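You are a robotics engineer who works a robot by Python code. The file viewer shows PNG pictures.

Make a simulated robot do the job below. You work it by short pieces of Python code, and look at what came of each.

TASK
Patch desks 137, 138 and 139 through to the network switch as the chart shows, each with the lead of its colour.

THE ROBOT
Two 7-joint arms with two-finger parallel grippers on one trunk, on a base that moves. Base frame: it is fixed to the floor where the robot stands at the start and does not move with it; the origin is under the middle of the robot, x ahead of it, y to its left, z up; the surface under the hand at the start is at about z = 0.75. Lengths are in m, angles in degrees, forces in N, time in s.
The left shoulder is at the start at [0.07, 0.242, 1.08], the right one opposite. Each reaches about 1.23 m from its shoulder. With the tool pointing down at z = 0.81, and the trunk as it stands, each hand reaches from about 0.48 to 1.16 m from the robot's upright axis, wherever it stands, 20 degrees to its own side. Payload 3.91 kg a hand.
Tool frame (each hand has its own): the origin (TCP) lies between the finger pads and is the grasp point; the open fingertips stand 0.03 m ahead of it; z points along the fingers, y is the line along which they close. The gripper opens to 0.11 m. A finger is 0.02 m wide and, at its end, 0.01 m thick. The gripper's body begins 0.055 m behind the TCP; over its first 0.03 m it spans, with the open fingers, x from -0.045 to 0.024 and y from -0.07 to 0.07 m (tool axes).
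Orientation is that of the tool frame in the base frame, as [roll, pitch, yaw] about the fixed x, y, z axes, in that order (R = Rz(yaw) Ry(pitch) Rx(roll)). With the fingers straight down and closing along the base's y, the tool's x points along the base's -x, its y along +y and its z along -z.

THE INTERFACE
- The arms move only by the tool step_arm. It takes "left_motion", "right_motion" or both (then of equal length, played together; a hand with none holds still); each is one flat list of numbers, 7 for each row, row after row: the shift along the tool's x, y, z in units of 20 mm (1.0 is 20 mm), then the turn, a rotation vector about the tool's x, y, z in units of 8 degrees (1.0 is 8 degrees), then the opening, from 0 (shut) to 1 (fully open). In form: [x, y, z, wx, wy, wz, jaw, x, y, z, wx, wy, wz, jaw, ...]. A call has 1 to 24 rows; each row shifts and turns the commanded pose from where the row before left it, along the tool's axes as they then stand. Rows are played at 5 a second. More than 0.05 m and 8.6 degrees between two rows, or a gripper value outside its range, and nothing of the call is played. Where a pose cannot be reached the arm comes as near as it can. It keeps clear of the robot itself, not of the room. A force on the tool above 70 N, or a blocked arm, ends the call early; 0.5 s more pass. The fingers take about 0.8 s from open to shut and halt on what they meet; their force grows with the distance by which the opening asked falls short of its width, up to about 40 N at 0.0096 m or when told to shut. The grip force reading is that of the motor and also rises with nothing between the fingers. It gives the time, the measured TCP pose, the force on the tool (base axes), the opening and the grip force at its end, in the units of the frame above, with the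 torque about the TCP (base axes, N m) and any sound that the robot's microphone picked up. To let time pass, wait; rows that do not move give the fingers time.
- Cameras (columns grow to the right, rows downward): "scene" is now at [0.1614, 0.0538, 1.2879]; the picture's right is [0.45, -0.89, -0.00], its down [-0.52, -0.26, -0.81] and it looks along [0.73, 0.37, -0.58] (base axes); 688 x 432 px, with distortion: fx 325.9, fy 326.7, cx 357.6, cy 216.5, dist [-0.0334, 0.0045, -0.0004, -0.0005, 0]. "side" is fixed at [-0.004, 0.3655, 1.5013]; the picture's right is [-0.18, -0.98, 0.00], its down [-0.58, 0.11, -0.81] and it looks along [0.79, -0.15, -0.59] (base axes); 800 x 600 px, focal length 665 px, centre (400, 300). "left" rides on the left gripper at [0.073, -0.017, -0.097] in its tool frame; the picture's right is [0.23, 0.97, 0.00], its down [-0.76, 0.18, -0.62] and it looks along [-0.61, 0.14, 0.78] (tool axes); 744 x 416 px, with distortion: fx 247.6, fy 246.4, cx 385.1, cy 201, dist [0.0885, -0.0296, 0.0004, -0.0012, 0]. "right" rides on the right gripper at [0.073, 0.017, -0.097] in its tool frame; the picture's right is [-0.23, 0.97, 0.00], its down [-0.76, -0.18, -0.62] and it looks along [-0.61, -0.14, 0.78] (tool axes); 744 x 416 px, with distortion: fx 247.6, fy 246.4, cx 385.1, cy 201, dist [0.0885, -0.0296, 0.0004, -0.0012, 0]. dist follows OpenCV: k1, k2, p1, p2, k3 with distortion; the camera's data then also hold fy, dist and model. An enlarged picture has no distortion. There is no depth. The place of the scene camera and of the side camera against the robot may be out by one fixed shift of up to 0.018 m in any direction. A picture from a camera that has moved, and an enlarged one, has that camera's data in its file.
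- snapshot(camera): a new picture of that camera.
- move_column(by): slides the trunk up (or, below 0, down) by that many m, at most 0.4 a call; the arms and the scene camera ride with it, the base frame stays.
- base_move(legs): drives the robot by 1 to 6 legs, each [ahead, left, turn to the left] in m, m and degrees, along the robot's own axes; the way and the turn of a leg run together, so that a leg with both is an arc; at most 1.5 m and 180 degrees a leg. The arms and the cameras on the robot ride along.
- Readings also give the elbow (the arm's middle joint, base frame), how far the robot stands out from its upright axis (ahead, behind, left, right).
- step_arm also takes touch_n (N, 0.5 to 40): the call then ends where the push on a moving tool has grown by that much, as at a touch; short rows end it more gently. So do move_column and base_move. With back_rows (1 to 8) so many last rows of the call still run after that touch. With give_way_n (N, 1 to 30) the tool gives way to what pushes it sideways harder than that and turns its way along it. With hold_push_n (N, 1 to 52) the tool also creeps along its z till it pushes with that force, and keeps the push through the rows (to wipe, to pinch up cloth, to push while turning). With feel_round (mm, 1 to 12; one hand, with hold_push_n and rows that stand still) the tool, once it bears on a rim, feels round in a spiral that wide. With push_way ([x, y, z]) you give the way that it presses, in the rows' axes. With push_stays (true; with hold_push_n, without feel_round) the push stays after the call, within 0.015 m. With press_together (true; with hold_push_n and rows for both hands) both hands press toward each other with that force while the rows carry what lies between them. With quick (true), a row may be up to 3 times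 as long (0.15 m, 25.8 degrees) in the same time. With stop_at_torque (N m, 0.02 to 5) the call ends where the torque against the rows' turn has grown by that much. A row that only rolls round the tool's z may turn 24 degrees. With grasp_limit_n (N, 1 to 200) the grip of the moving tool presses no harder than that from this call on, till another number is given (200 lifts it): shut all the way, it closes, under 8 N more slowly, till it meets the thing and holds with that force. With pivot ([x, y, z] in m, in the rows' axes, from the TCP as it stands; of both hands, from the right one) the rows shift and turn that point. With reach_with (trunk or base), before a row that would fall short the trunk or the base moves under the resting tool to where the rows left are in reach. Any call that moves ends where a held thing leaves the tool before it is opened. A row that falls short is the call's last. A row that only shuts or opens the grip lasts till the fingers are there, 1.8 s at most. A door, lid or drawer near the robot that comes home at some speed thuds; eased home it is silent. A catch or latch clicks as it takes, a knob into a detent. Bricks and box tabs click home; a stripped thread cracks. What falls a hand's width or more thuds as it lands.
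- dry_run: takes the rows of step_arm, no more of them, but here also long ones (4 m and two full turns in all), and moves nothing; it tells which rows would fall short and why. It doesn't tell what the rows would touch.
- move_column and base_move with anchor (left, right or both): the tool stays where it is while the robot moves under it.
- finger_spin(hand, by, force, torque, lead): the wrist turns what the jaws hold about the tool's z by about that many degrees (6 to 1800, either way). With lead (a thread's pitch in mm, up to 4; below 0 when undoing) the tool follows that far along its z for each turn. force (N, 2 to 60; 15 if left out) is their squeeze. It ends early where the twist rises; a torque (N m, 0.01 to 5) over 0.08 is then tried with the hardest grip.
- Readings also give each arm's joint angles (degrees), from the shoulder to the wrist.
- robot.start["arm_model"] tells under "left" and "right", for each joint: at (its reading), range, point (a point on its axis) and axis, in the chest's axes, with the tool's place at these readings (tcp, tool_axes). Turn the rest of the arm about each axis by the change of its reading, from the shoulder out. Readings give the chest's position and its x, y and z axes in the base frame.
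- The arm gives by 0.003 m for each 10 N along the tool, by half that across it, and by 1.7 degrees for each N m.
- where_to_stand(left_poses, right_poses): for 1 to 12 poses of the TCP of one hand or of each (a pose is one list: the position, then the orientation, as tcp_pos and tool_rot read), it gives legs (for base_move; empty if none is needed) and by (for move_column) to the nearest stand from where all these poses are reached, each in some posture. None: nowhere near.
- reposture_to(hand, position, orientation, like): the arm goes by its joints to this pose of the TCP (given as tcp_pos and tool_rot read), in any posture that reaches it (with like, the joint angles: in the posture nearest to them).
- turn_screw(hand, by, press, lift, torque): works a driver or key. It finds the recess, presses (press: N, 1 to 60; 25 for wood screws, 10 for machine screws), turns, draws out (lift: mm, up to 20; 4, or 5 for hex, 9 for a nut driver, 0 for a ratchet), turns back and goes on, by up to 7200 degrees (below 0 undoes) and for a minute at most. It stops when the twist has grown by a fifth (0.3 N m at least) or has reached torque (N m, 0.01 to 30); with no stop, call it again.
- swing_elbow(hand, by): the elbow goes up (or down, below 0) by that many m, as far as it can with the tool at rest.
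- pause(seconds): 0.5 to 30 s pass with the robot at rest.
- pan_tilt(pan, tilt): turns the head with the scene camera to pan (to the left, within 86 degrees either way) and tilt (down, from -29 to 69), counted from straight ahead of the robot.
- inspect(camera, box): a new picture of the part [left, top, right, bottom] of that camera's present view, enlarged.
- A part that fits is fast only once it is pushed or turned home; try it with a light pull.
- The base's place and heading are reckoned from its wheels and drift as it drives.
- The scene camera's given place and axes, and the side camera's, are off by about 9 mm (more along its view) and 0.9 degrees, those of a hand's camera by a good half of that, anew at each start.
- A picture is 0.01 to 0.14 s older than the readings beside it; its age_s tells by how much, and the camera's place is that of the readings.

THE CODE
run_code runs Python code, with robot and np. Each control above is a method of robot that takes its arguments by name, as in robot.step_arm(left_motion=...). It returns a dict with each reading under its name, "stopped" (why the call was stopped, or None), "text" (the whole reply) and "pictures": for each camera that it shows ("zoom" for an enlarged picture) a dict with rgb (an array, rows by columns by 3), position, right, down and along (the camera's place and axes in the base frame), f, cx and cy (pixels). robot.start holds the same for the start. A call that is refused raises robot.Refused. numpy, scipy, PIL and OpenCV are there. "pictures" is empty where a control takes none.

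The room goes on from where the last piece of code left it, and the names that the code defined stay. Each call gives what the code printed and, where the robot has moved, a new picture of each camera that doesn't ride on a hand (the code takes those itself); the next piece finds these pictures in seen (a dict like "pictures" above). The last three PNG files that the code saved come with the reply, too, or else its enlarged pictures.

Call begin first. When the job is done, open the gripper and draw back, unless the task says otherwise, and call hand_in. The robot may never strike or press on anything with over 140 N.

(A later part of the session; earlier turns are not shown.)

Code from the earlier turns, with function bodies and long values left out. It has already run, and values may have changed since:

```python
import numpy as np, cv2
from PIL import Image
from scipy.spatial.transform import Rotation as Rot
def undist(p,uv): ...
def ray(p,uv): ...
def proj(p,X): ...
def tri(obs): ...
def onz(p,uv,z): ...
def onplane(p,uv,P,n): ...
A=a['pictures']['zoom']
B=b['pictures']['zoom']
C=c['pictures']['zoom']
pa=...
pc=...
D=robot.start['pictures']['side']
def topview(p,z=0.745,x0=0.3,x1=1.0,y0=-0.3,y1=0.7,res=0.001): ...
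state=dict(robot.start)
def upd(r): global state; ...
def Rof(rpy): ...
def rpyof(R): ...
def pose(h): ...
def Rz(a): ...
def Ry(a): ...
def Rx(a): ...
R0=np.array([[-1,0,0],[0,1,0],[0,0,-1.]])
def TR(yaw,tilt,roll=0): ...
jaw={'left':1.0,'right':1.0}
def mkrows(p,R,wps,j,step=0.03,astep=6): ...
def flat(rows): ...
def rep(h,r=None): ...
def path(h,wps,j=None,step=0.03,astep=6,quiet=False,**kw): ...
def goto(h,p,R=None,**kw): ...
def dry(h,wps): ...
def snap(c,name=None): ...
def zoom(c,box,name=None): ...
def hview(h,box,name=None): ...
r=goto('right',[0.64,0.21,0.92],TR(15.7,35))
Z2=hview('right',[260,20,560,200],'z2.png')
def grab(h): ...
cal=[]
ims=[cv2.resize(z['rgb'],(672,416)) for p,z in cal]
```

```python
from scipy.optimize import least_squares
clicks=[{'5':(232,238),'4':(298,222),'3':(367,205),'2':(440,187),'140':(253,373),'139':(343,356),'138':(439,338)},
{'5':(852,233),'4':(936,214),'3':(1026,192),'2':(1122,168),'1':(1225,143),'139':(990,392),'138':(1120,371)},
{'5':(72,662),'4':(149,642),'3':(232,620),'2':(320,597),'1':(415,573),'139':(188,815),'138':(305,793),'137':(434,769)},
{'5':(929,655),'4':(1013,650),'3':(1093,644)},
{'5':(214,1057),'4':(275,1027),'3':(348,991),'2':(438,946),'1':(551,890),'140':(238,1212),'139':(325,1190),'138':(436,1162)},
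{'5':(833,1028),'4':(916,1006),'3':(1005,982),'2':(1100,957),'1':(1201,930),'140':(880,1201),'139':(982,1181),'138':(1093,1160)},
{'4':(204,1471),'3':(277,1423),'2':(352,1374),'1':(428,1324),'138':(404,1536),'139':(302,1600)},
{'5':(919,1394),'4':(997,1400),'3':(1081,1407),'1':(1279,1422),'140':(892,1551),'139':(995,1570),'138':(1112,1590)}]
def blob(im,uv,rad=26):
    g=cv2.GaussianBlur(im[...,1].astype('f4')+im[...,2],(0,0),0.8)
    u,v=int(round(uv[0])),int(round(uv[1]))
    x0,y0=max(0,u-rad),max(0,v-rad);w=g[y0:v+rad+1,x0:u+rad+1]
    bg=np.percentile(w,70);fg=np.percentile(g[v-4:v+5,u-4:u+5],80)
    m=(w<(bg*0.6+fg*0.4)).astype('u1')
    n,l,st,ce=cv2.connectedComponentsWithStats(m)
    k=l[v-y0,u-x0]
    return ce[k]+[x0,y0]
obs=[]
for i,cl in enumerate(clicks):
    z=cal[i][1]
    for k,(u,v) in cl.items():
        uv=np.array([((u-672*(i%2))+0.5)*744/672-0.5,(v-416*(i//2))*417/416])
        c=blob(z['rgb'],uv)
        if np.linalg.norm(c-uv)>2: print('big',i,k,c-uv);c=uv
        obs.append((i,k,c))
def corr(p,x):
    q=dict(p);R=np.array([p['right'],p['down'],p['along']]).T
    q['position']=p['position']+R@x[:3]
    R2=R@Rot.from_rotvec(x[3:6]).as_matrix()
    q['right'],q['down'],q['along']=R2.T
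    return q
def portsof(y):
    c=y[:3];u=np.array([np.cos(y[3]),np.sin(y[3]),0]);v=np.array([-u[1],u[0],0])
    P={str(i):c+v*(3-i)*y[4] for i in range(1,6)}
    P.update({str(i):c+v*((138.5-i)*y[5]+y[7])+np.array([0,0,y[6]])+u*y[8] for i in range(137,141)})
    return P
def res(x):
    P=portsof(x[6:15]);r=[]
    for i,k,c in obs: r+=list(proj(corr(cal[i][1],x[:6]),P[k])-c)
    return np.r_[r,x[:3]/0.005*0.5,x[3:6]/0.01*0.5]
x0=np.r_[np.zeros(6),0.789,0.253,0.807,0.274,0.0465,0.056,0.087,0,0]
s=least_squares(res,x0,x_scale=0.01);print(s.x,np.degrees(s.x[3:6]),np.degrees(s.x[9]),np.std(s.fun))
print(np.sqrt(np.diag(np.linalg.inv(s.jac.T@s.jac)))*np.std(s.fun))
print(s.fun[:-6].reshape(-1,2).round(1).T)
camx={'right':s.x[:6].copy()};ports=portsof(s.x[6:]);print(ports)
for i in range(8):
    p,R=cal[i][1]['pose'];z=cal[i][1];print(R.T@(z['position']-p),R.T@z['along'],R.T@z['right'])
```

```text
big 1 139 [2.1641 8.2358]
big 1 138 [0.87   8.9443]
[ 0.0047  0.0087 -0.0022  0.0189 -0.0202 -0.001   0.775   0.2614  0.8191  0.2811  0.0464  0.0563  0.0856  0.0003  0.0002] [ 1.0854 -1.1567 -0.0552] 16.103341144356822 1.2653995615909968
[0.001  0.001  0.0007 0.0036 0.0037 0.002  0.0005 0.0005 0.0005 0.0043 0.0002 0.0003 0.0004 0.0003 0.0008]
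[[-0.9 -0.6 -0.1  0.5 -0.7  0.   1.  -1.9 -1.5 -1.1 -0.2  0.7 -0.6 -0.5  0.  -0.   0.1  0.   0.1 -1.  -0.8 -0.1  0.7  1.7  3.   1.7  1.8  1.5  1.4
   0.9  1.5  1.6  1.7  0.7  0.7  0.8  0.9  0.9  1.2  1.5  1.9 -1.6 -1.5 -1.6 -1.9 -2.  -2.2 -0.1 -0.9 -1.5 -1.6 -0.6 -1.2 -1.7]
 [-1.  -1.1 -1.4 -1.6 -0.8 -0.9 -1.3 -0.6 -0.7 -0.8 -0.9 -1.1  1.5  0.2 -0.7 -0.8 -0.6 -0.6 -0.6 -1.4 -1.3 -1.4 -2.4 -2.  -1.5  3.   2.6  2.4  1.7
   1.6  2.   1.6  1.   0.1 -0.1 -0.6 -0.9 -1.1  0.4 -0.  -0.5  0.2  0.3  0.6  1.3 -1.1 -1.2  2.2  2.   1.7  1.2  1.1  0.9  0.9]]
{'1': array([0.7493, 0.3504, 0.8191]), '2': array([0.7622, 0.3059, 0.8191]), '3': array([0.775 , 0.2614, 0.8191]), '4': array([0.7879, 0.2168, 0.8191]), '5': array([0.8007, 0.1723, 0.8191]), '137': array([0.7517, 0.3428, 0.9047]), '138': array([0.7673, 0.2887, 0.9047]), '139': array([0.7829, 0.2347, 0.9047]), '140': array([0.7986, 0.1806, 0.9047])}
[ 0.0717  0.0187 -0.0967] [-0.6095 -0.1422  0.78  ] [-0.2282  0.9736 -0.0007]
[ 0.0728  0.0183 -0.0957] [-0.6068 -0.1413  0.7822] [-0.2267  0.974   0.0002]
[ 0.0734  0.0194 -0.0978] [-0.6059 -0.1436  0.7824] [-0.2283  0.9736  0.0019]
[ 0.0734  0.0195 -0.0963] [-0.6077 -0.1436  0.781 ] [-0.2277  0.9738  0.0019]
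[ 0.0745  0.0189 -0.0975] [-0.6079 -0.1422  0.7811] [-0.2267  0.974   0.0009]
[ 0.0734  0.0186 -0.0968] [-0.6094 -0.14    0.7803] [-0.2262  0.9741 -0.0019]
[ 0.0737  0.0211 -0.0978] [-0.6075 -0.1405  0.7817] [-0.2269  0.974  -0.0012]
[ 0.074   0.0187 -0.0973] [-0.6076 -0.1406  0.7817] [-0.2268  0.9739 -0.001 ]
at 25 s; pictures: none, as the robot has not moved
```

```python
goto('right',[0.66,-0.10,0.90],TR(15.7,20))
fing=[]
for j in [1.0,0.6,0.2,0.0]:
    jaw['right']=j
    upd(robot.step_arm(right_motion=[0,0,0,0,0,0,j]*3))
    z=hview('right',[250,90,530,248]);z['w']=state['right_width'];fing.append(z);print(z['w'])
ims=[np.clip(z['rgb']*1.8,0,255).astype('u1') for z in fing]
Image.fromarray(np.vstack([np.hstack(ims[0:2]),np.hstack(ims[2:4])])).save('m.png')
for z in fing:
    p,R=z['pose'];print(R.T@(z['position']-p),R.T@z['along'],R.T@z['right'])
    for x in [np.zeros(6),camx['right']]:
        print([proj(corr(z,x),p+R@[sx*0.01,sy*z['w']/2,0.03]).round(0) for sy in(-1,1) for sx in (1,-1)])
```

```text
right p [ 0.6626 -0.0992  0.9012] rpy [179.9, 20.2, -164.0] F [-0.5, 0.1, -0.1] T [-0.01, 0.03, 0.02] w 0.1099 g 0.2 q [108.7, 43.6, -110.8, 126.3, -103.3, 67.6, -110.3] stop None
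0.1099
0.0662
0.0217
0.0
[ 0.0728  0.0179 -0.0968] [-0.6066 -0.143   0.782 ] [-0.2295  0.9733 -0.0001]
[array([107., 211.]), array([145., 279.]), array([611., 103.]), array([610., 188.])]
[array([107., 187.]), array([144., 257.]), array([597.,  76.]), array([599., 163.])]
[ 0.0726  0.018  -0.0968] [-0.6066 -0.1408  0.7824] [-0.2267  0.974  -0.0004]
[array([197., 190.]), array([228., 262.]), array([500., 126.]), array([508., 208.])]
[array([193., 167.]), array([225., 239.]), array([488., 100.]), array([499., 183.])]
[ 0.0715  0.0181 -0.0975] [-0.605  -0.143   0.7833] [-0.2266  0.974   0.0029]
[array([294., 165.]), array([319., 240.]), array([394., 144.]), array([411., 223.])]
[array([288., 141.]), array([313., 217.]), array([384., 119.]), array([403., 199.])]
[ 0.0746  0.0193 -0.0965] [-0.6068 -0.1419  0.7821] [-0.2258  0.9742  0.0016]
[array([340., 169.]), array([361., 244.]), array([340., 169.]), array([361., 244.])]
[array([332., 144.]), array([354., 221.]), array([332., 144.]), array([354., 221.])]
at 32 s; pictures: scene, side, m.png
```

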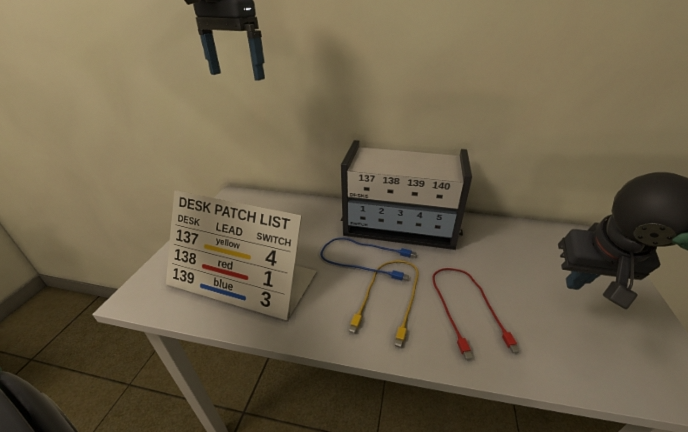

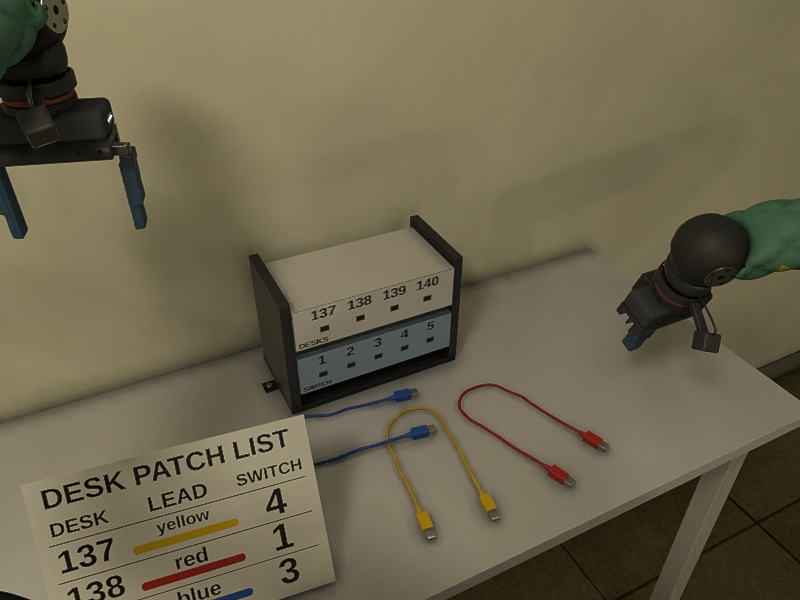

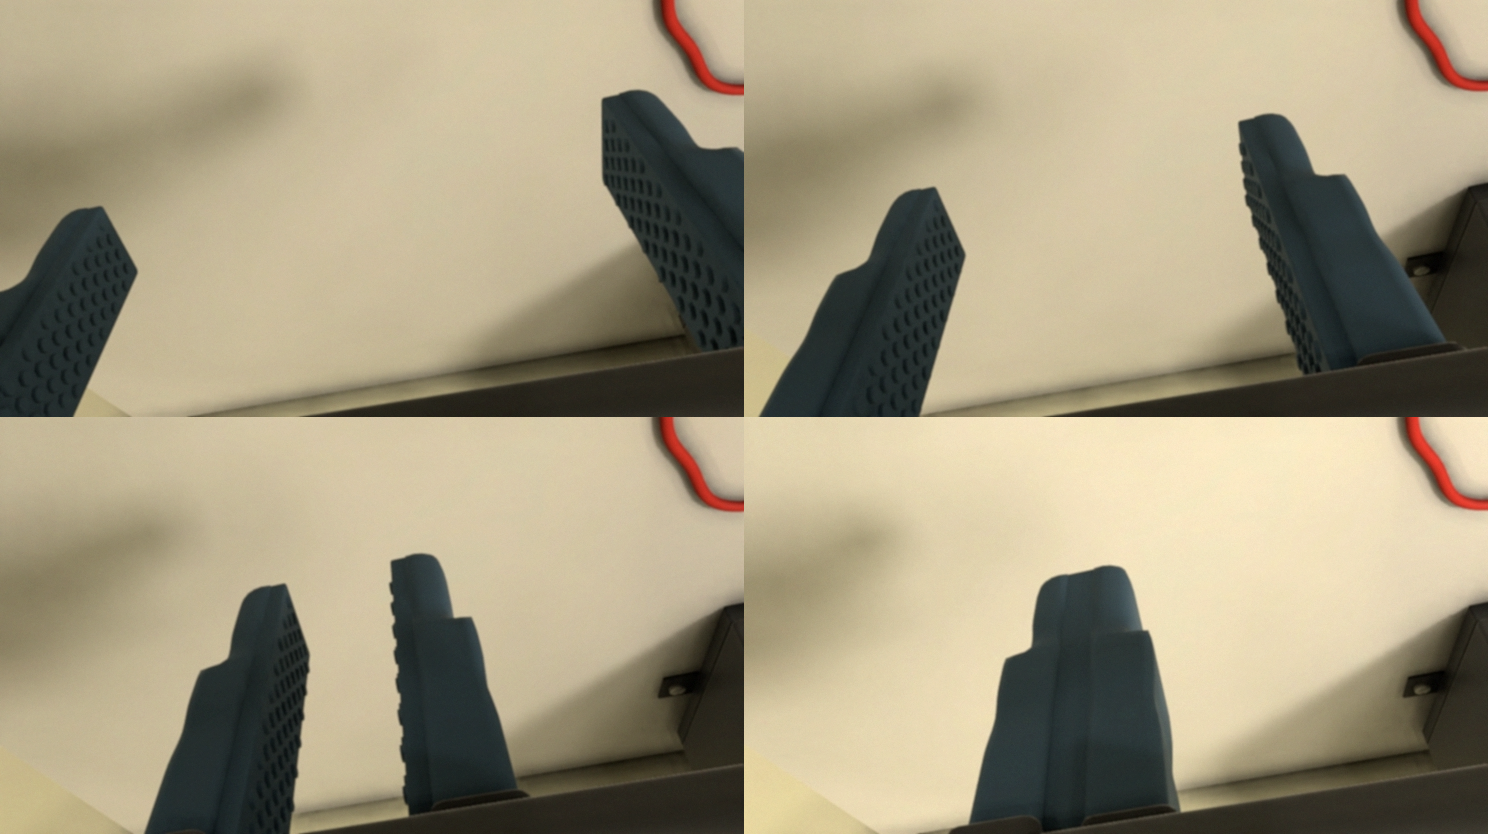

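```python
for z in fing: print(z['position'],z['along'],z['pose'][0],rpyof(z['pose'][1]))
allv=[c[1] for c in cal]+fing
Ct=np.mean([z['pose'][1].T@(z['position']-z['pose'][0]) for z in allv],0)
Rt=Rot.from_matrix([z['pose'][1].T@np.array([z['right'],z['down'],z['along']]).T for z in allv]).mean().as_matrix()
print(Ct,Rt.T)
Ct=np.array([0.073,0.018,-0.097])*0+Ct
fobs=[(0,-1,1,(102,207)),(0,-1,-1,(137,271)),(0,1,1,(602,98)),(0,1,-1,(603,181)),(1,-1,1,(191,187)),(1,-1,-1,(221,255)),(1,1,1,(495,121)),(2,-1,1,(286,167)),(2,1,1,(391,143))]
def toolcam(z):
    q=dict(z);q['position']=Ct;q['right'],q['down'],q['along']=Rt.T;return q
def fromtcp(z):
    p,R=z['pose'];q=dict(z);q['position']=p+R@Ct;q['right'],q['down'],q['along']=(R@Rt).T;return q
def fit(src,sp=0.0006,sr=0.002):
    def res(x):
        P=portsof(x[6:15]);r=[]
        for i,k,c in obs: r+=list((proj(corr(corr(src(cal[i][1]),x[19+6*i:25+6*i]),x[:6]),P[k])-c)/0.4)
        for i,sy,sx,uv in fobs:
            r+=list((proj(corr(toolcam(fing[i]),x[:6]),[x[15]+sx*x[16],sy*(fing[i]['w']/2+x[17]),x[18]])-uv)/1.0)
        n=x[19:].reshape(-1,6)
        return np.r_[r,x[:3]/0.003,x[3:6]/0.006,x[15]/0.0005,(x[16]-0.01)/0.001,x[17]/0.001,(x[18]-0.03)/0.001,(n[:,:3]/sp).ravel(),(n[:,3:]/sr).ravel()]
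    x0=np.r_[np.zeros(6),0.78,0.253,0.81,0.274,0.0465,0.056,0.087,0,0,0,0.01,0,0.03,np.zeros(48)]
    s=least_squares(res,x0,x_scale=0.01);print('cost',s.cost,s.x[:19],np.degrees(s.x[3:6]),np.degrees(s.x[9]))
    print(np.sqrt(np.diag(np.linalg.inv(s.jac.T@s.jac)))[:19]);print(s.x[19:].reshape(-1,6)*1000)
    return s
s1=fit(lambda z:z);s2=fit(fromtcp)
```

```text
[ 0.5603 -0.1096  0.9671] [ 0.8453  0.0936 -0.5259] [ 0.6629 -0.0988  0.9012] [-180.    20.1 -164. ]
[ 0.56   -0.1101  0.9668] [ 0.849   0.0984 -0.5192] [ 0.663  -0.0991  0.9017] [ 179.9   20.6 -164. ]
[ 0.5601 -0.1096  0.9666] [ 0.8467  0.0954 -0.5235] [ 0.6622 -0.099   0.9001] [ 179.9   20.4 -164. ]
[ 0.5597 -0.1093  0.9672] [ 0.8467  0.0966 -0.5232] [ 0.6644 -0.0992  0.9025] [ 179.9   20.3 -164. ]
[ 0.0732  0.0189 -0.097 ] [[-0.2272  0.9739  0.0003]
 [-0.7613 -0.1774 -0.6237]
 [-0.6073 -0.1419  0.7817]]
cost 27.899799534906684 [ 0.0015  0.0028 -0.002   0.0024 -0.0048 -0.0007  0.7751  0.2621  0.8173  0.2925  0.0461  0.0562  0.0852  0.0001 -0.0001 -0.0002  0.0096  0.0009
  0.0297] [ 0.1397 -0.2779 -0.0394] 16.76015822761409
[0.0004 0.0008 0.0009 0.0032 0.0027 0.0011 0.001  0.0004 0.0008 0.0028 0.0002 0.0003 0.0004 0.0001 0.0004 0.0005 0.0001 0.0002 0.0008]
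[[-0.3471 -0.6445 -0.4936  1.8902 -1.1728 -1.3985]
 [-0.013   0.6042 -0.7584  0.5262 -0.1951 -0.6563]
 [ 0.0695 -0.1332 -0.1035 -0.2299 -0.4048 -0.1731]
 [ 0.4558 -0.199  -0.4167  0.8041  1.5875 -0.1424]
 [ 0.6103  0.5412  0.5537 -1.6075  1.2882  1.5097]
 [ 0.4269 -0.0422 -0.3834  0.2802  0.3543  0.3973]
 [-1.0821 -0.1319  0.4522 -0.0615 -1.9504 -1.0103]
 [ 0.1499  0.3688  1.1227 -2.0101  0.3885  0.4346]]
cost 21.189663818809468 [ 0.0016  0.002  -0.0016  0.001  -0.006  -0.0003  0.776   0.2618  0.8165  0.291   0.0462  0.0562  0.0853  0.0001 -0.0002  0.      0.0096  0.0009
  0.0303] [ 0.06   -0.3442 -0.0147] 16.670247977069124
[0.0004 0.0008 0.0009 0.0032 0.0027 0.0011 0.001  0.0004 0.0008 0.0028 0.0002 0.0003 0.0004 0.0001 0.0004 0.0005 0.0001 0.0002 0.0008]
[[-0.3787  0.1989  0.4365 -1.184  -1.2301 -0.3334]
 [-0.5595  0.1165  0.6551  0.9103 -1.2456 -0.8005]
 [ 0.0783 -0.0189 -0.6798  0.1015 -1.716  -0.0875]
 [ 0.2313 -0.456  -0.2651  1.4468  0.8527 -0.3039]
 [ 0.3235  0.1596 -0.2441 -0.8792  0.7692  0.7585]
 [ 0.2618 -0.0512 -0.2614  0.1945  0.5107  0.0525]
 [ 0.1498 -0.0753 -0.3113  0.4347  0.793  -0.3808]
 [ 0.0353  0.097   0.6512 -0.9711  0.5444  0.7788]]
at 32 s; pictures: none, as the robot has not moved
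```

```python
xs=(s1.x[:19]+s2.x[:19])/2
camx={'right':xs[:6].copy()};ports=portsof(xs[6:15]);YAW=np.degrees(xs[9])
U=np.array([np.cos(xs[9]),np.sin(xs[9]),0]);Vv=np.array([-U[1],U[0],0]);Zv=np.array([0,0,1.])
def cc(z):
    a=fromtcp(z);q=dict(z)
    q['position']=(a['position']+z['position'])/2
    R=Rot.from_matrix([np.array([w['right'],w['down'],w['along']]).T for w in(a,z)]).mean().as_matrix()
    q['right'],q['down'],q['along']=R.T
    return corr(q,camx['right'])
def tc(z): return corr(toolcam(z),camx['right'])
def full(h='right'):
    p=snap(h);p['pose']=pose(h);return p
def lookat(X,size=0.05,name=None,h='right'):
    p=cc(full(h));uv=proj(p,X);d=(np.array(X)-p['position'])@p['along'];hh=max(35,size*247/d)
    hw=hh*744/416
    u0=np.clip(uv[0],hw,744-hw);v0=np.clip(uv[1],hh,416-hh)
    z=hview(h,[u0-hw,v0-hh,u0+hw,v0+hh],name);return z
def show(ims,name='m.png',cols=2,gain=1.6):
    ims=[np.clip((i['rgb'] if isinstance(i,dict) else i)*gain,0,255).astype('u1') for i in ims]
    H=max(i.shape[0] for i in ims);W=max(i.shape[1] for i in ims)
    ims=[np.pad(i,((0,H-i.shape[0]),(0,W-i.shape[1]),(0,0))) for i in ims]
    while len(ims)%cols: ims.append(np.zeros_like(ims[0]))
    Image.fromarray(np.vstack([np.hstack(ims[i:i+cols]) for i in range(0,len(ims),cols)])).save(name)
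pv=[]
goto('right',[0.585,0.04,0.84],TR(16,-20),j=0.8);upd(robot.pause(seconds=0.5))
pv.append(lookat([0.545,0.04,0.757],0.025))
goto('right',[0.53,0.04,0.83],TR(16,20));upd(robot.pause(seconds=0.5))
pv.append(lookat([0.545,0.04,0.757],0.025))
goto('right',[0.55,0.04,0.83],TR(-60,20));upd(robot.pause(seconds=0.5))
pv.append(lookat([0.545,0.04,0.757],0.025))
goto('right',[0.55,0.04,0.83],TR(-140,0));upd(robot.pause(seconds=0.5))
pv.append(lookat([0.545,0.04,0.757],0.025))
show(pv)
```

```text
right p [0.586  0.039  0.8399] rpy [180.0, -19.9, -164.1] F [0.2, -0.6, 0.5] T [0.02, 0.0, 0.02] w 0.0876 g 0.1 q [100.3, 23.2, -108.0, 112.0, -67.8, 80.7, -113.3] stop None
right p [0.5297 0.0398 0.828 ] rpy [-180.0, 20.0, -164.1] F [0.2, 0.2, -0.4] T [0.04, 0.02, 0.01] w 0.0876 g 0.1 q [105.3, 24.3, -113.8, 134.5, -113.9, 69.9, -80.3] stop None
right p [0.5505 0.0397 0.8287] rpy [-179.8, 19.8, 120.0] F [-1.0, 0.8, 0.4] T [0.0, -0.03, -0.03] w 0.0876 g 0.0 q [101.8, 17.9, -109.3, 123.8, -94.7, 89.9, -15.1] stop None
right p [0.5482 0.0395 0.8316] rpy [179.9, -0.3, 39.8] F [1.1, 1.2, -0.5] T [0.03, 0.0, -0.04] w 0.0876 g 0.0 q [96.6, 26.8, -102.6, 124.8, -91.3, 78.6, 57.9] stop None
at 45 s; pictures: scene, side, m.png
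```

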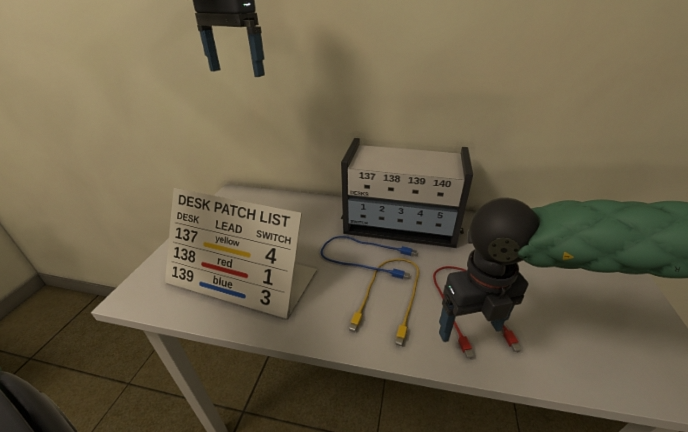

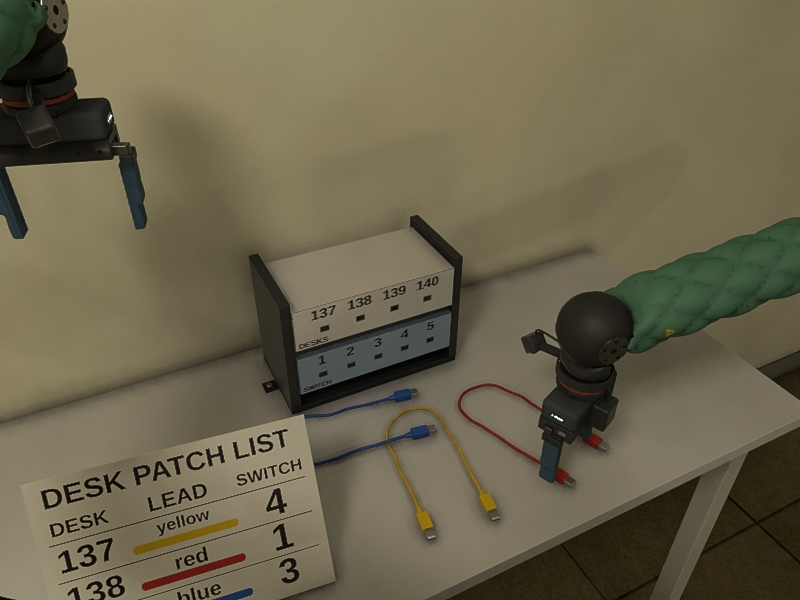

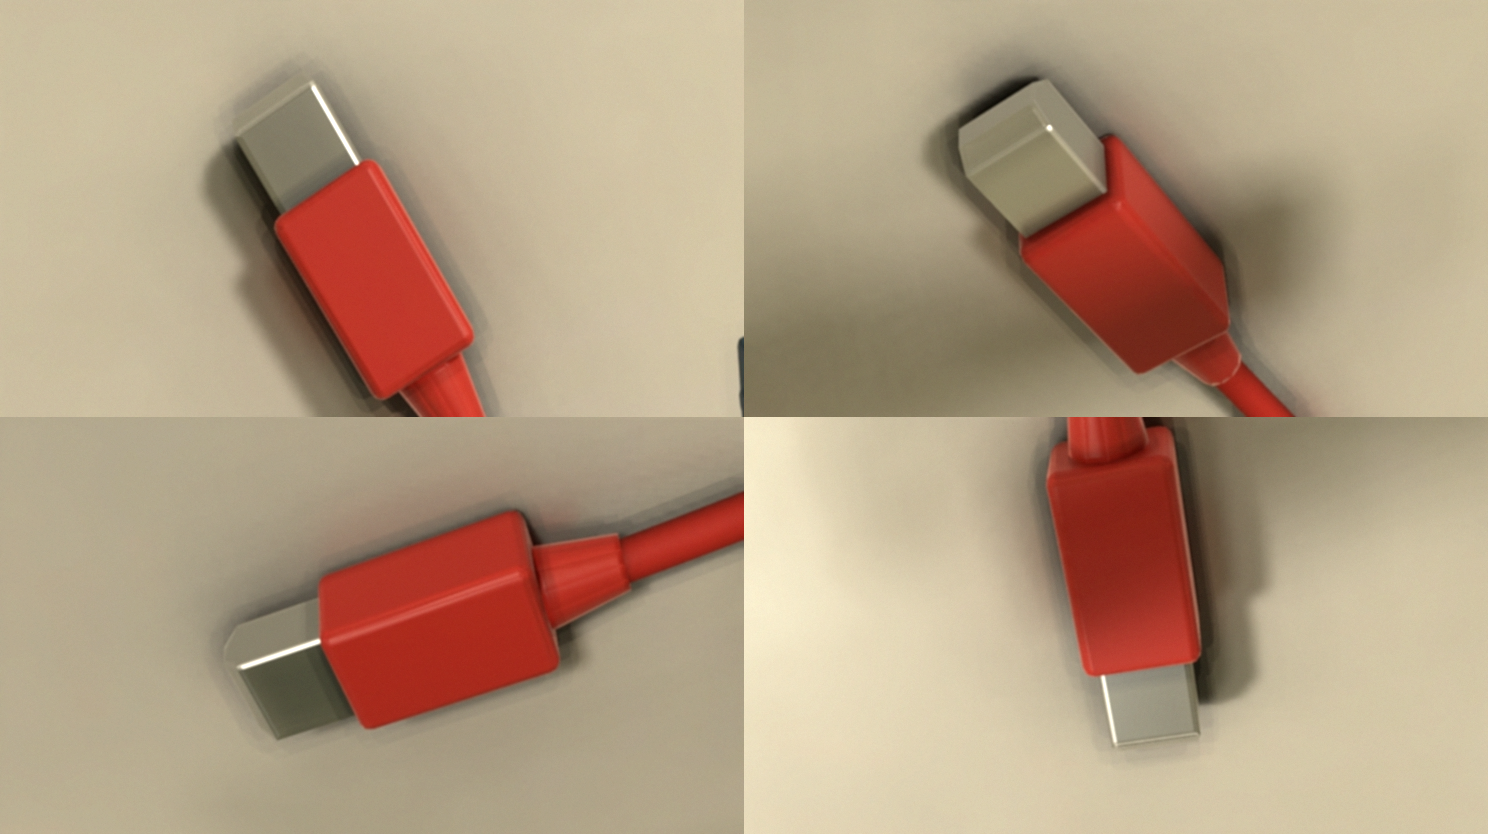

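```python
off=[(0,0),(744,0),(0,417),(744,417)]
pts={'FL':[(274,222),(1021,252),(367,731),(1201,660)],'FR':[(372,157),(1120,200),(325,640),(1085,677)],'BR':[(476,340),(1231,325),(530,570),(1047,478)],'BL':[(382,401),(1138,376),(561,666),(1173,457)],
'nL':[(235,136),(966,177),(277,741),(1200,735)],'nR':[(314,83),(1052,126),(238,669),(1115,745)]}
T={}
for k,v in pts.items():
    T[k],e=tri([(cc(pv[i]),np.array(v[i])-off[i]) for i in range(4)]);print(k,T[k],np.round(e,4))
n=np.linalg.norm
print('W',n(T['FL']-T['FR']),n(T['BL']-T['BR']),'L',n(T['FL']-T['BL']),n(T['FR']-T['BR']),'nose',n(T['nL']-T['nR']),n((T['nL']+T['nR']-T['FL']-T['FR'])/2))
print('bottom FR',tri([(cc(pv[1]),np.array((1110,134))-off[1]),(cc(pv[2]),np.array((318,578))-off[2])]))
print('bottom BR',tri([(cc(pv[1]),np.array((1226,268))-off[1]),(cc(pv[2]),np.array((521,510))-off[2])]))
print('tip R low',tri([(cc(pv[1]),np.array((1047,78))-off[1]),(cc(pv[2]),np.array((236,624))-off[2])]))
print('tip R mid',tri([(cc(pv[1]),np.array((1032,88))-off[1]),(cc(pv[2]),np.array((224,646))-off[2])]))
print('boot end',tri([(cc(pv[1]),np.array((1222,368))-off[1]),(cc(pv[2]),np.array((624,561))-off[2])]))
```

```text
FL [0.5474 0.0286 0.7624] [0.0005 0.     0.0001 0.0006]
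FR [0.5393 0.0403 0.763 ] [0.0006 0.0003 0.0001 0.0008]
BR [0.5596 0.0547 0.7625] [0.0005 0.0002 0.0001 0.0008]
BL [0.5679 0.0433 0.7624] [0.0004 0.0004 0.0005 0.0004]
nL [0.5375 0.0231 0.761 ] [0.0006 0.0004 0.0004 0.0009]
nR [0.5311 0.0325 0.7608] [0.0006 0.0001 0.0004 0.0006]
W 0.014226546029611363 0.014149550070095789 L 0.025253510854217013 0.02485774680841518 nose 0.011374645982109268 0.011383161439594766
bottom FR (array([0.5391, 0.0397, 0.7512]), [np.float64(0.0004864760262699002), np.float64(0.0004864760262697051)])
bottom BR (array([0.5595, 0.0549, 0.752 ]), [np.float64(0.00019163231635036838), np.float64(0.0001916323163501881)])
tip R low (array([0.5305, 0.0324, 0.753 ]), [np.float64(0.00036947177385977234), np.float64(0.00036947177385975125)])
tip R mid (array([0.5295, 0.0309, 0.7558]), [np.float64(0.0006034780163755973), np.float64(0.0006034780163757908)])
boot end (array([0.5717, 0.055 , 0.7576]), [np.float64(0.00044586187574274837), np.float64(0.00044586187574277743)])
at 45 s; pictures: none, as the robot has not moved
```

```python
ZT=0.7505
O=ports['3'].copy();O[2]=ZT
def W(u,v,h=0): return O+U*u+Vv*v+Zv*h
def uvh(X): d=np.array(X)-O;return np.array([d@U,d@Vv,d[2]])
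goto('right',[0.58,0.0,0.93],TR(-90,10))
# calibrate side camera on ports + plug corners
sob=[(A,ports[k],pa[k]) for k in pa]+[(B,T['FL'],(612,321)),(B,T['FR'],(596,343)),(B,T['BL'],(566,290)),(B,T['BR'],(548,311))]
def res(x): return np.r_[np.concatenate([proj(corr(p,x),X)-uv for p,X,uv in sob])/1.5,x[:3]/0.008,x[3:]/0.015]
s=least_squares(res,np.zeros(6),x_scale=0.01);print(s.x,s.fun.round(1));camx['side']=s.x
def sc(p): return corr(p,camx['side'])
def rackview(p,h=0.006,u0=-0.42,u1=0.2,v0=-0.7,v1=0.3,res=0.001,g=0.1):
    us=np.arange(u1,u0,-res);vs=np.arange(v1,v0,-res)
    X,Y=np.meshgrid(us,vs,indexing='ij');P=O+X[...,None]*U+Y[...,None]*Vv+Zv*h-p['position']
    cx=P@p['right'];cy=P@p['down'];cz=P@p['along']
    xn=cx/cz;yn=cy/cz
    if p.get('dist') is not None:
        k1,k2,p1,p2,k3=p['dist'];r2=xn*xn+yn*yn;f=1+k1*r2+k2*r2**2
        xn,yn=xn*f+2*p1*xn*yn+p2*(r2+2*xn*xn),yn*f+p1*(r2+2*yn*yn)+2*p2*xn*yn
        xn[r2>3.2]=99
    xn[cz<=0]=99
    im=cv2.remap(np.ascontiguousarray(p['rgb']),(xn*p['f']+p['cx']).astype('f4'),(yn*p.get('fy',p['f'])+p['cy']).astype('f4'),cv2.INTER_LINEAR)
    im=np.clip(im*1.4,0,255).astype('u1');ov=im.copy()
    for x in np.arange(np.ceil(u0/g)*g,u1,g):
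        r=int(round((u1-x)/res));cv2.line(ov,(0,r),(im.shape[1],r),(0,255,0),1);cv2.putText(ov,'%.2f'%x,(2,r-2),0,0.4,(255,255,255),1)
    for y in np.arange(np.ceil(v0/g)*g,v1,g):
        r=int(round((v1-y)/res));cv2.line(ov,(r,0),(r,im.shape[0]),(0,255,0),1);cv2.putText(ov,'%.2f'%y,(r+2,12),0,0.4,(255,255,255),1)
    return (im*0.4+ov*0.6).astype('u1')
Image.fromarray(rackview(sc(D))).save('t1.png')
b2=onz(sc(B),(151,184),ZT+0.0125);print(b2,uvh(b2))
dry('right',[(b2+[0,0,0.1],TR(-88,35)),(b2+[0,0.01,0.02],TR(-88,35))])
for i in (0,3,4):
    pass
print('cheek bottom R',uvh(tri([(cc(cal[0][1]),(162*744/672,169)),(cc(cal[1][1]),((771-672)*744/672,147)),(cc(cal[3][1]),((826-672)*744/672,549-416)),(cc(cal[4][1]),(156*744/672,990-832))])[0]))
print('cheek bottom L',uvh(tri([(cc(cal[0][1]),(577*744/672,53)),(cc(cal[2][1]),(497*744/672,427-416)),(cc(cal[3][1]),((1282-672)*744/672,536-416))])[0]))
```

```text
right p [ 0.5822 -0.0001  0.9292] rpy [179.9, 10.3, 90.1] F [-0.2, 0.0, 0.2] T [0.01, 0.0, 0.01] w 0.0876 g 0.0 q [103.5, 28.2, -98.7, 121.4, -81.2, 92.1, 1.6] stop None
[-0.0029 -0.0038  0.0003 -0.0055 -0.0048 -0.0129] [-0.9 -0.1 -0.1  0.3  0.5  0.5  1.   0.2 -0.7 -0.1 -0.4 -0.   0.3 -0.6  0.2  0.2  0.1  0.4  0.6  1.3 -0.7 -2.  -0.1  1.   0.3 -1.3 -0.4 -0.5  0.
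 -0.4 -0.3 -0.9]
[0.663  0.2181 0.763 ] [-0.1204 -0.0096  0.0125]
every row is in reach
cheek bottom R [ 0.0039 -0.1448  0.0008]
cheek bottom L [0.0055 0.1466 0.0002]
at 48 s; pictures: scene, side, t1.png
```

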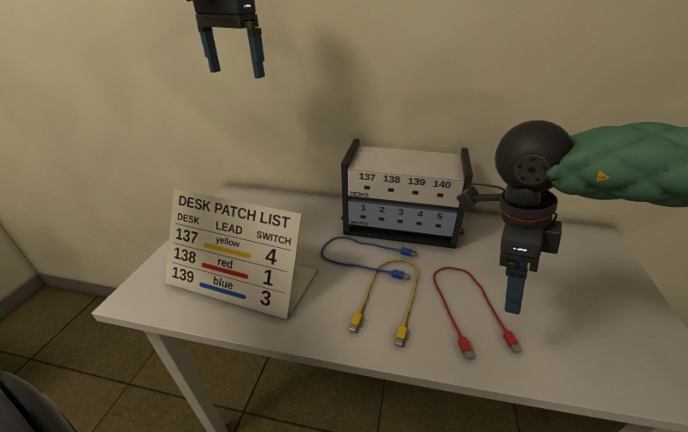

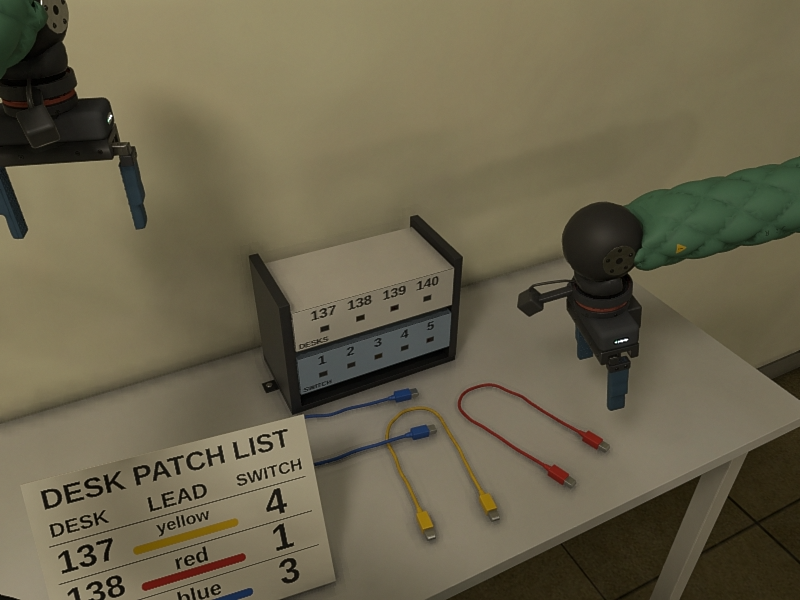

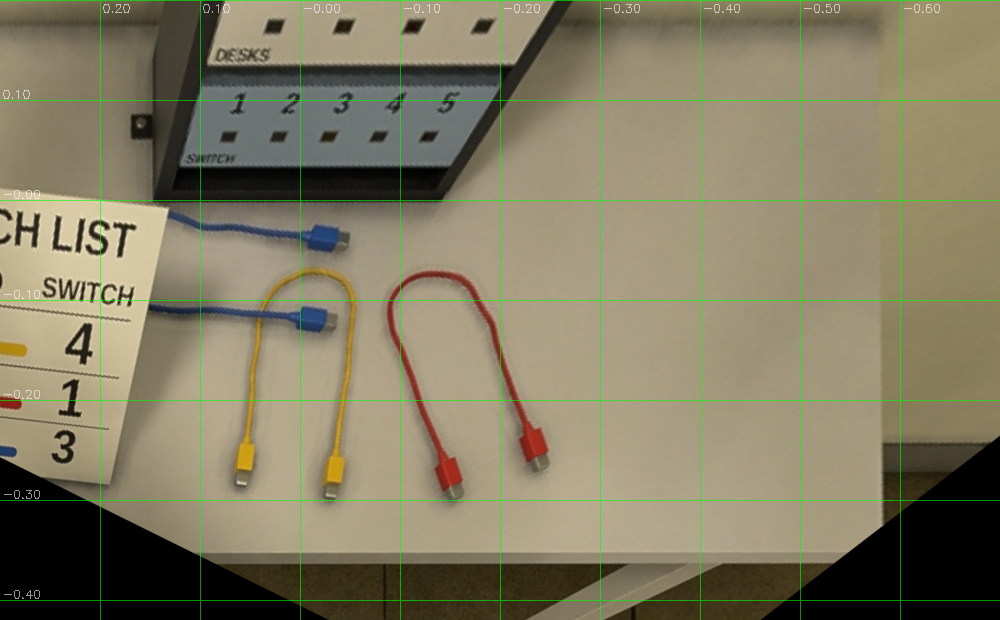

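```python
from scipy.optimize import minimize
def settle(h='right',n=4):
    ps=[];Rs=[];fs=[]
    for i in range(n):
        upd(robot.step_arm(**{h+'_motion':[0,0,0,0,0,0,jaw[h]]}))
        p,R=pose(h);ps.append(p);Rs.append(R);fs.append(state[h+'_ft_force'])
    state[h+'_tcp_pos']=np.mean(ps,0);state[h+'_tool_rot']=rpyof(Rot.from_matrix(Rs).mean().as_matrix());state[h+'_ft_force']=np.mean(fs,0)
    state['avg']=state['clock']
    return np.std(ps,0)
def cc(z):
    a=fromtcp(z);q=dict(z);w=0.8 if z.get('avg') else 0.5
    q['position']=w*a['position']+(1-w)*z['position']
    R=Rot.from_matrix([np.array([k['right'],k['down'],k['along']]).T for k in(a,z)]).mean(weights=[w,1-w]).as_matrix()
    q['right'],q['down'],q['along']=R.T
    return corr(q,camx['right'])
def hview(h,box,name=None):
    z=zoom(h,box,name);z['pose']=pose(h);z['h']=h;z['avg']=state.get('avg')==state['clock'];return z
def projn(p,X):
    v=np.atleast_2d(X)-p['position'];d=v@p['along']
    return np.stack([v@p['right']/d*p['f']+p['cx'],v@p['down']/d*p['f']+p['cy']],1)
# plug frame: origin at shoulder centre, x forward, z up
PL,PW,PH=0.026,0.015,0.0125
def rbox(L,Wd,H,r=0.0012):
    dirs=np.array([[a,b,c] for a in(0,0.6,1) for b in (0,0.6,1) for c in (0,0.6,1) if a+b+c>0]);dirs/=np.linalg.norm(dirs,axis=1)[:,None]
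    return np.concatenate([(np.array([L/2-r,Wd/2-r,H/2-r])+dirs*r)*[a,b,c]+[-L/2,0,0] for a in(-1,1) for b in(-1,1) for c in(-1,1)])
th=np.linspace(0,2*np.pi,16,endpoint=False)
def ring(x,r): return np.stack([np.full(16,x),r*np.cos(th),r*np.sin(th)],1)
def parts(L=None,Wd=None,H=None):
    L=L or PL;Wd=Wd or PW;H=H or PH
    return rbox(L,Wd,H),np.r_[ring(-L,0.0047),ring(-L-0.009,0.003)],np.r_[ring(-L-0.009,0.006),ring(-L-0.05,0.02)],np.array([[x,y*0.00585,z*0.004] for x in(0,0.0115) for y in(-1,1) for z in(-1,1)]+[[0.014,y*0.0055,z*0.0018] for y in(-1,1) for z in(-1,1)])
def cmask(im,col):
    f=cv2.GaussianBlur(im.astype('f4'),(0,0),1.0)+4;r,g,b=f[...,0],f[...,1],f[...,2]
    if col=='red': s=(r/g-1.75)/0.3
    elif col=='blue': s=np.minimum((b/r-1.35)/0.25,(b/g-1.25)/0.12)
    else: s=(r/b-2.4)/0.5
    return np.clip(0.5+s/2,0,1)
def fillh(shape,uv):
    m=np.zeros(shape,'u1');hl=cv2.convexHull(uv.astype('f4'))
    cv2.fillConvexPoly(m,np.round(hl*16).astype('i4'),255,cv2.LINE_AA,4);return m.astype('f4')/255
def render(p,P,R,pt):
    sh=p['rgb'].shape[:2];ms=[fillh(sh,projn(p,P+q@R.T)) for q in pt]
    m=np.maximum(ms[0],ms[1])
    # nose hides the body when it is the nearer
    if (p['position']-P)@R[:,0]>0: m=m*(1-ms[3])
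    return m,ms
def overlay(p,P,R,gain=1.6):
    im=np.clip(p['rgb']*gain,0,255).astype('u1').copy()
    pt=parts()
    for q,c in zip((pt[0],pt[1],pt[3]),[(0,255,0),(0,255,255),(255,0,255)]):
        hl=cv2.convexHull(projn(p,P+q@R.T).astype('f4'));cv2.polylines(im,[np.round(hl*16).astype('i4')],True,c,1,cv2.LINE_AA,4)
    return im
def fitflat(ps,col,P0,yaw0,h=None):
    h=PH/2 if h is None else h
    M=[cmask(p['rgb'],col) for p in ps];pt=parts()
    x=np.array([P0[0]*1000,P0[1]*1000,yaw0/4.])
    def pr(x): return np.array([x[0]/1000,x[1]/1000,ZT+h]),Rz(x[2]*4)
    for it in range(3):
        Wt=[]
        for p in ps:
            m,ms=render(p,*pr(x),pt);d=cv2.distanceTransform((m<0.5).astype('u1'),cv2.DIST_L2,3)
            sc_=p['f']/np.linalg.norm(p['position']-pr(x)[0])
            Wt.append((d<sc_*(0.012 if it==0 else 0.004))*(1-ms[2]*(1-m)))
        def cost(x): return sum((((render(p,*pr(x),pt)[0]-m)**2)*w).sum() for p,m,w in zip(ps,M,Wt))
        st=3 if it==0 else 0.7
        s=minimize(cost,x,method='Nelder-Mead',options=dict(initial_simplex=np.r_[[x],x+np.eye(3)*st],xatol=0.03,fatol=2));x=s.x
    return pr(x)[0],x[2]*4,s.fun
ps=[cc(z) for z in pv]
for i in range(4): print(fitflat([ps[i]],'red',(T['FL']+T['FR'])/2,-144))
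P,yw,f=fitflat(ps,'red',(T['FL']+T['FR'])/2,-144);print(P,yw,f)
show([overlay(p,P,Rz(yw)) for p in ps],'m0.png',gain=1)
TILT=35
def grasp_pose(P,yaw,back=0.0205,gap=0.0007,tilt=None):
    R=TR(yaw,TILT if tilt is None else tilt);f=Rz(yaw)[:,0]
    c=np.array([P[0],P[1],ZT+gap])-f*back
    return c-R@[0.0096,0,0.030],R
Pb=b2+Rz(-80)[:,0]*0.013
g,R=grasp_pose(Pb,-80)
path('right',[(g+[0,0,0.12],R),(g+[0,0,0.04],R)],j=0.4);print(settle())
z=lookat(b2,0.03);P,yw,f=fitflat([cc(z)],'blue',Pb,-80);print(P,yw,f)
Image.fromarray(overlay(cc(z),P,Rz(yw))).save('o.png')
```

```text
(array([0.5435, 0.0334, 0.7567]), np.float64(-144.0317275022591), np.float64(430.78509521484375))
(array([0.5433, 0.0338, 0.7567]), np.float64(-144.62033821752271), np.float64(728.9920654296875))
(array([0.5427, 0.034 , 0.7567]), np.float64(-144.21411887355939), np.float64(954.1619873046875))
(array([0.5429, 0.0351, 0.7567]), np.float64(-144.95266581303474), np.float64(1200.82568359375))
[0.5431 0.034  0.7567] -143.94282737208584 9327.390625
right p [0.6594 0.2384 0.8241] rpy [-179.8, 35.3, 100.1] F [-0.3, -0.1, -0.4] T [-0.02, 0.01, 0.01] w 0.0438 g 0.0 q [104.0, -9.9, -114.7, 85.4, -79.4, 99.2, -10.5] stop None
  ERR 0.00469616486436797 .4, 99.2, -10.5]
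right_elbow: [0.5853, -0.1174, 1.1868]
right joints allow a turn about the tool's z of: [190.0, -160.0]
trunk travel left (down, up): [-0.52, 0.42]
robot x, y, heading: [0.0014, 0.001, -0.0]
stands out: [0.713, 0.27, 0.812, 0.315]
chest position: [0.0084, 0.0056, 1.0739]
chest axes: [[1.0, 0.0, -0.0084], [-0.0001, 1.0, -0.006], [0.0084, 0.006, 0.9999]]
head pan, tilt: [26.7, 35.0]
[0.     0.     0.0001]
[0.6632 0.2047 0.7567] -82.25514799596797 1858.8480224609375
at 52 s; pictures: scene, side, m0.png, o.png
```

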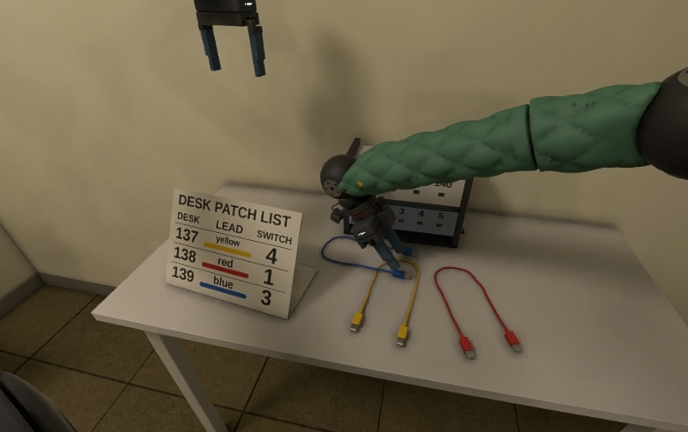

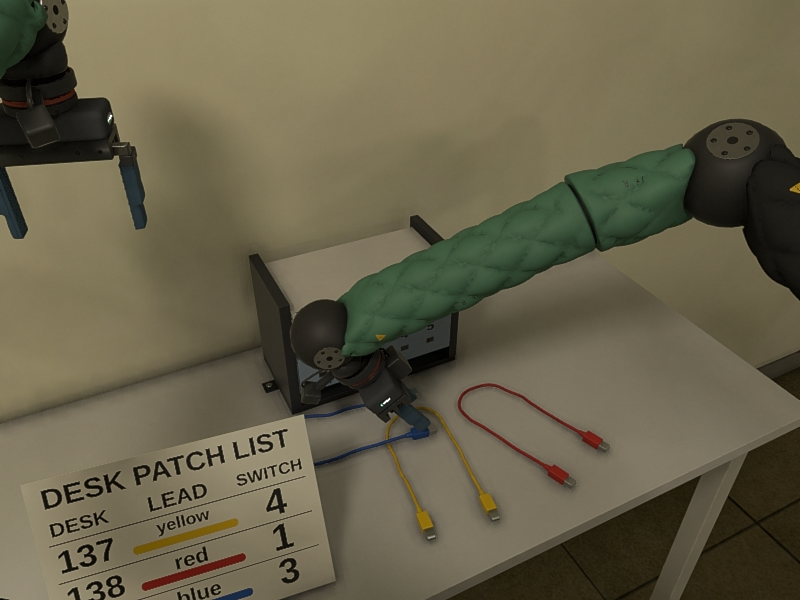

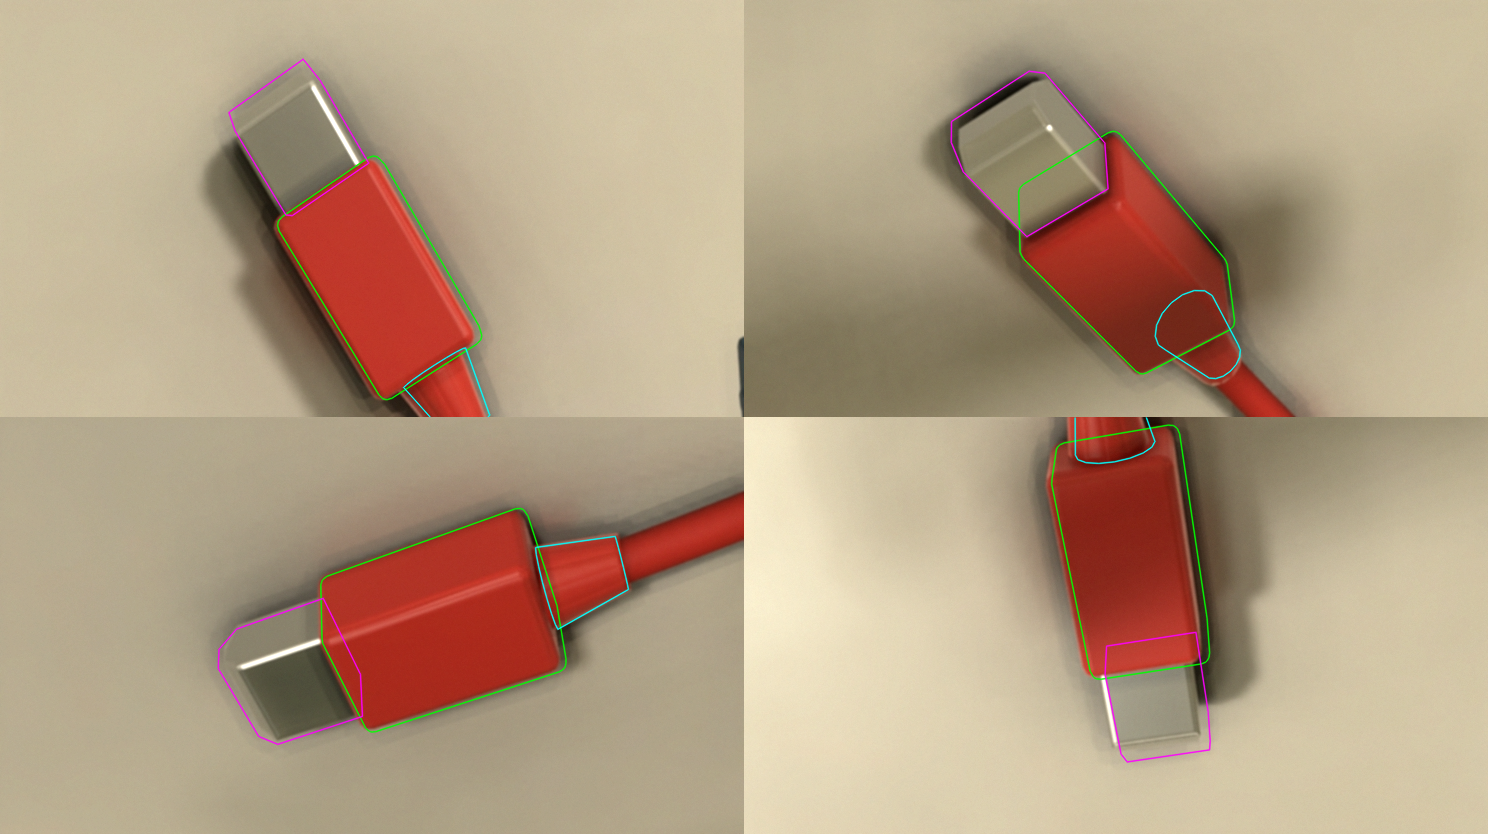

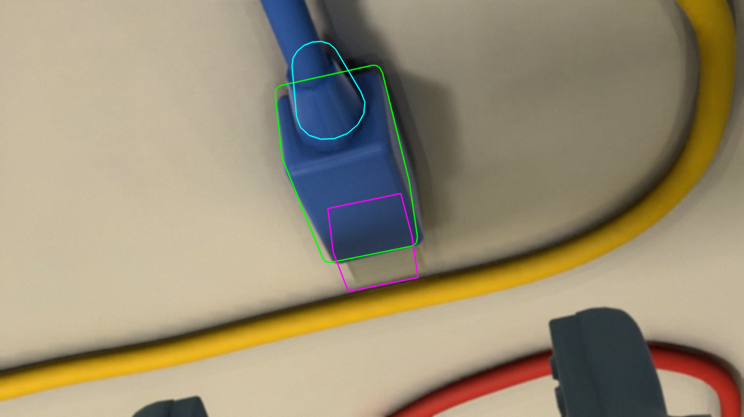

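```python
PL,PW,PH=0.0255,0.0147,0.012
def parts(L=None,Wd=None,H=None):
    L=L or PL;Wd=Wd or PW;H=H or PH
    return rbox(L,Wd,H),np.r_[ring(-L,0.0047),ring(-L-0.0095,0.003)],np.r_[ring(-L-0.0095,0.006),ring(-L-0.05,0.02)],np.array([[x,y*0.0057,z*0.004] for x in(0,0.0108) for y in(-1,1) for z in(-1,1)]+[[0.013,y*0.0055,z*0.0018] for y in(-1,1) for z in(-1,1)])
def settle(h='right',n=4):
    ps=[];Rs=[];fs=[];j=jaw[h]
    for i in range(n):
        upd(robot.step_arm(**{h+'_motion':[0,0,-0.04,0,0,0,j, 0,0,0.04,0,0,0,j, 0,0,0,0,0,0,j]}))
        p,R=pose(h);ps.append(p);Rs.append(R);fs.append(state[h+'_ft_force'])
    state[h+'_tcp_pos']=np.mean(ps,0);state[h+'_tool_rot']=rpyof(Rot.from_matrix(Rs).mean().as_matrix());state[h+'_ft_force']=np.mean(fs,0)
    state['avg']=state['clock']
    return np.array(ps)
print(settle(n=6))
g,R=grasp_pose(P,yw)
goto('right',g+[0,0,0.015],R,j=0.3);print(g+[0,0,0.015]);print(settle())
```

```text
[[0.6606 0.236  0.8238]
 [0.6587 0.2366 0.8235]
 [0.6592 0.2361 0.824 ]
 [0.6597 0.2358 0.8229]
 [0.661  0.2353 0.8229]
 [0.6609 0.2353 0.8229]]
right p [0.6576 0.2333 0.7964] rpy [179.7, 35.1, 97.8] F [-0.3, -0.3, -0.9] T [-0.01, 0.02, 0.02] w 0.0326 g 0.0 q [102.2, -10.0, -116.0, 85.2, -80.0, 98.1, -8.1] stop None
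[0.6592 0.2343 0.7963]
[[0.6579 0.2334 0.7962]
 [0.658  0.2338 0.7966]
 [0.6596 0.2333 0.7959]
 [0.6596 0.2333 0.7959]]
at 60 s; pictures: scene, side
```

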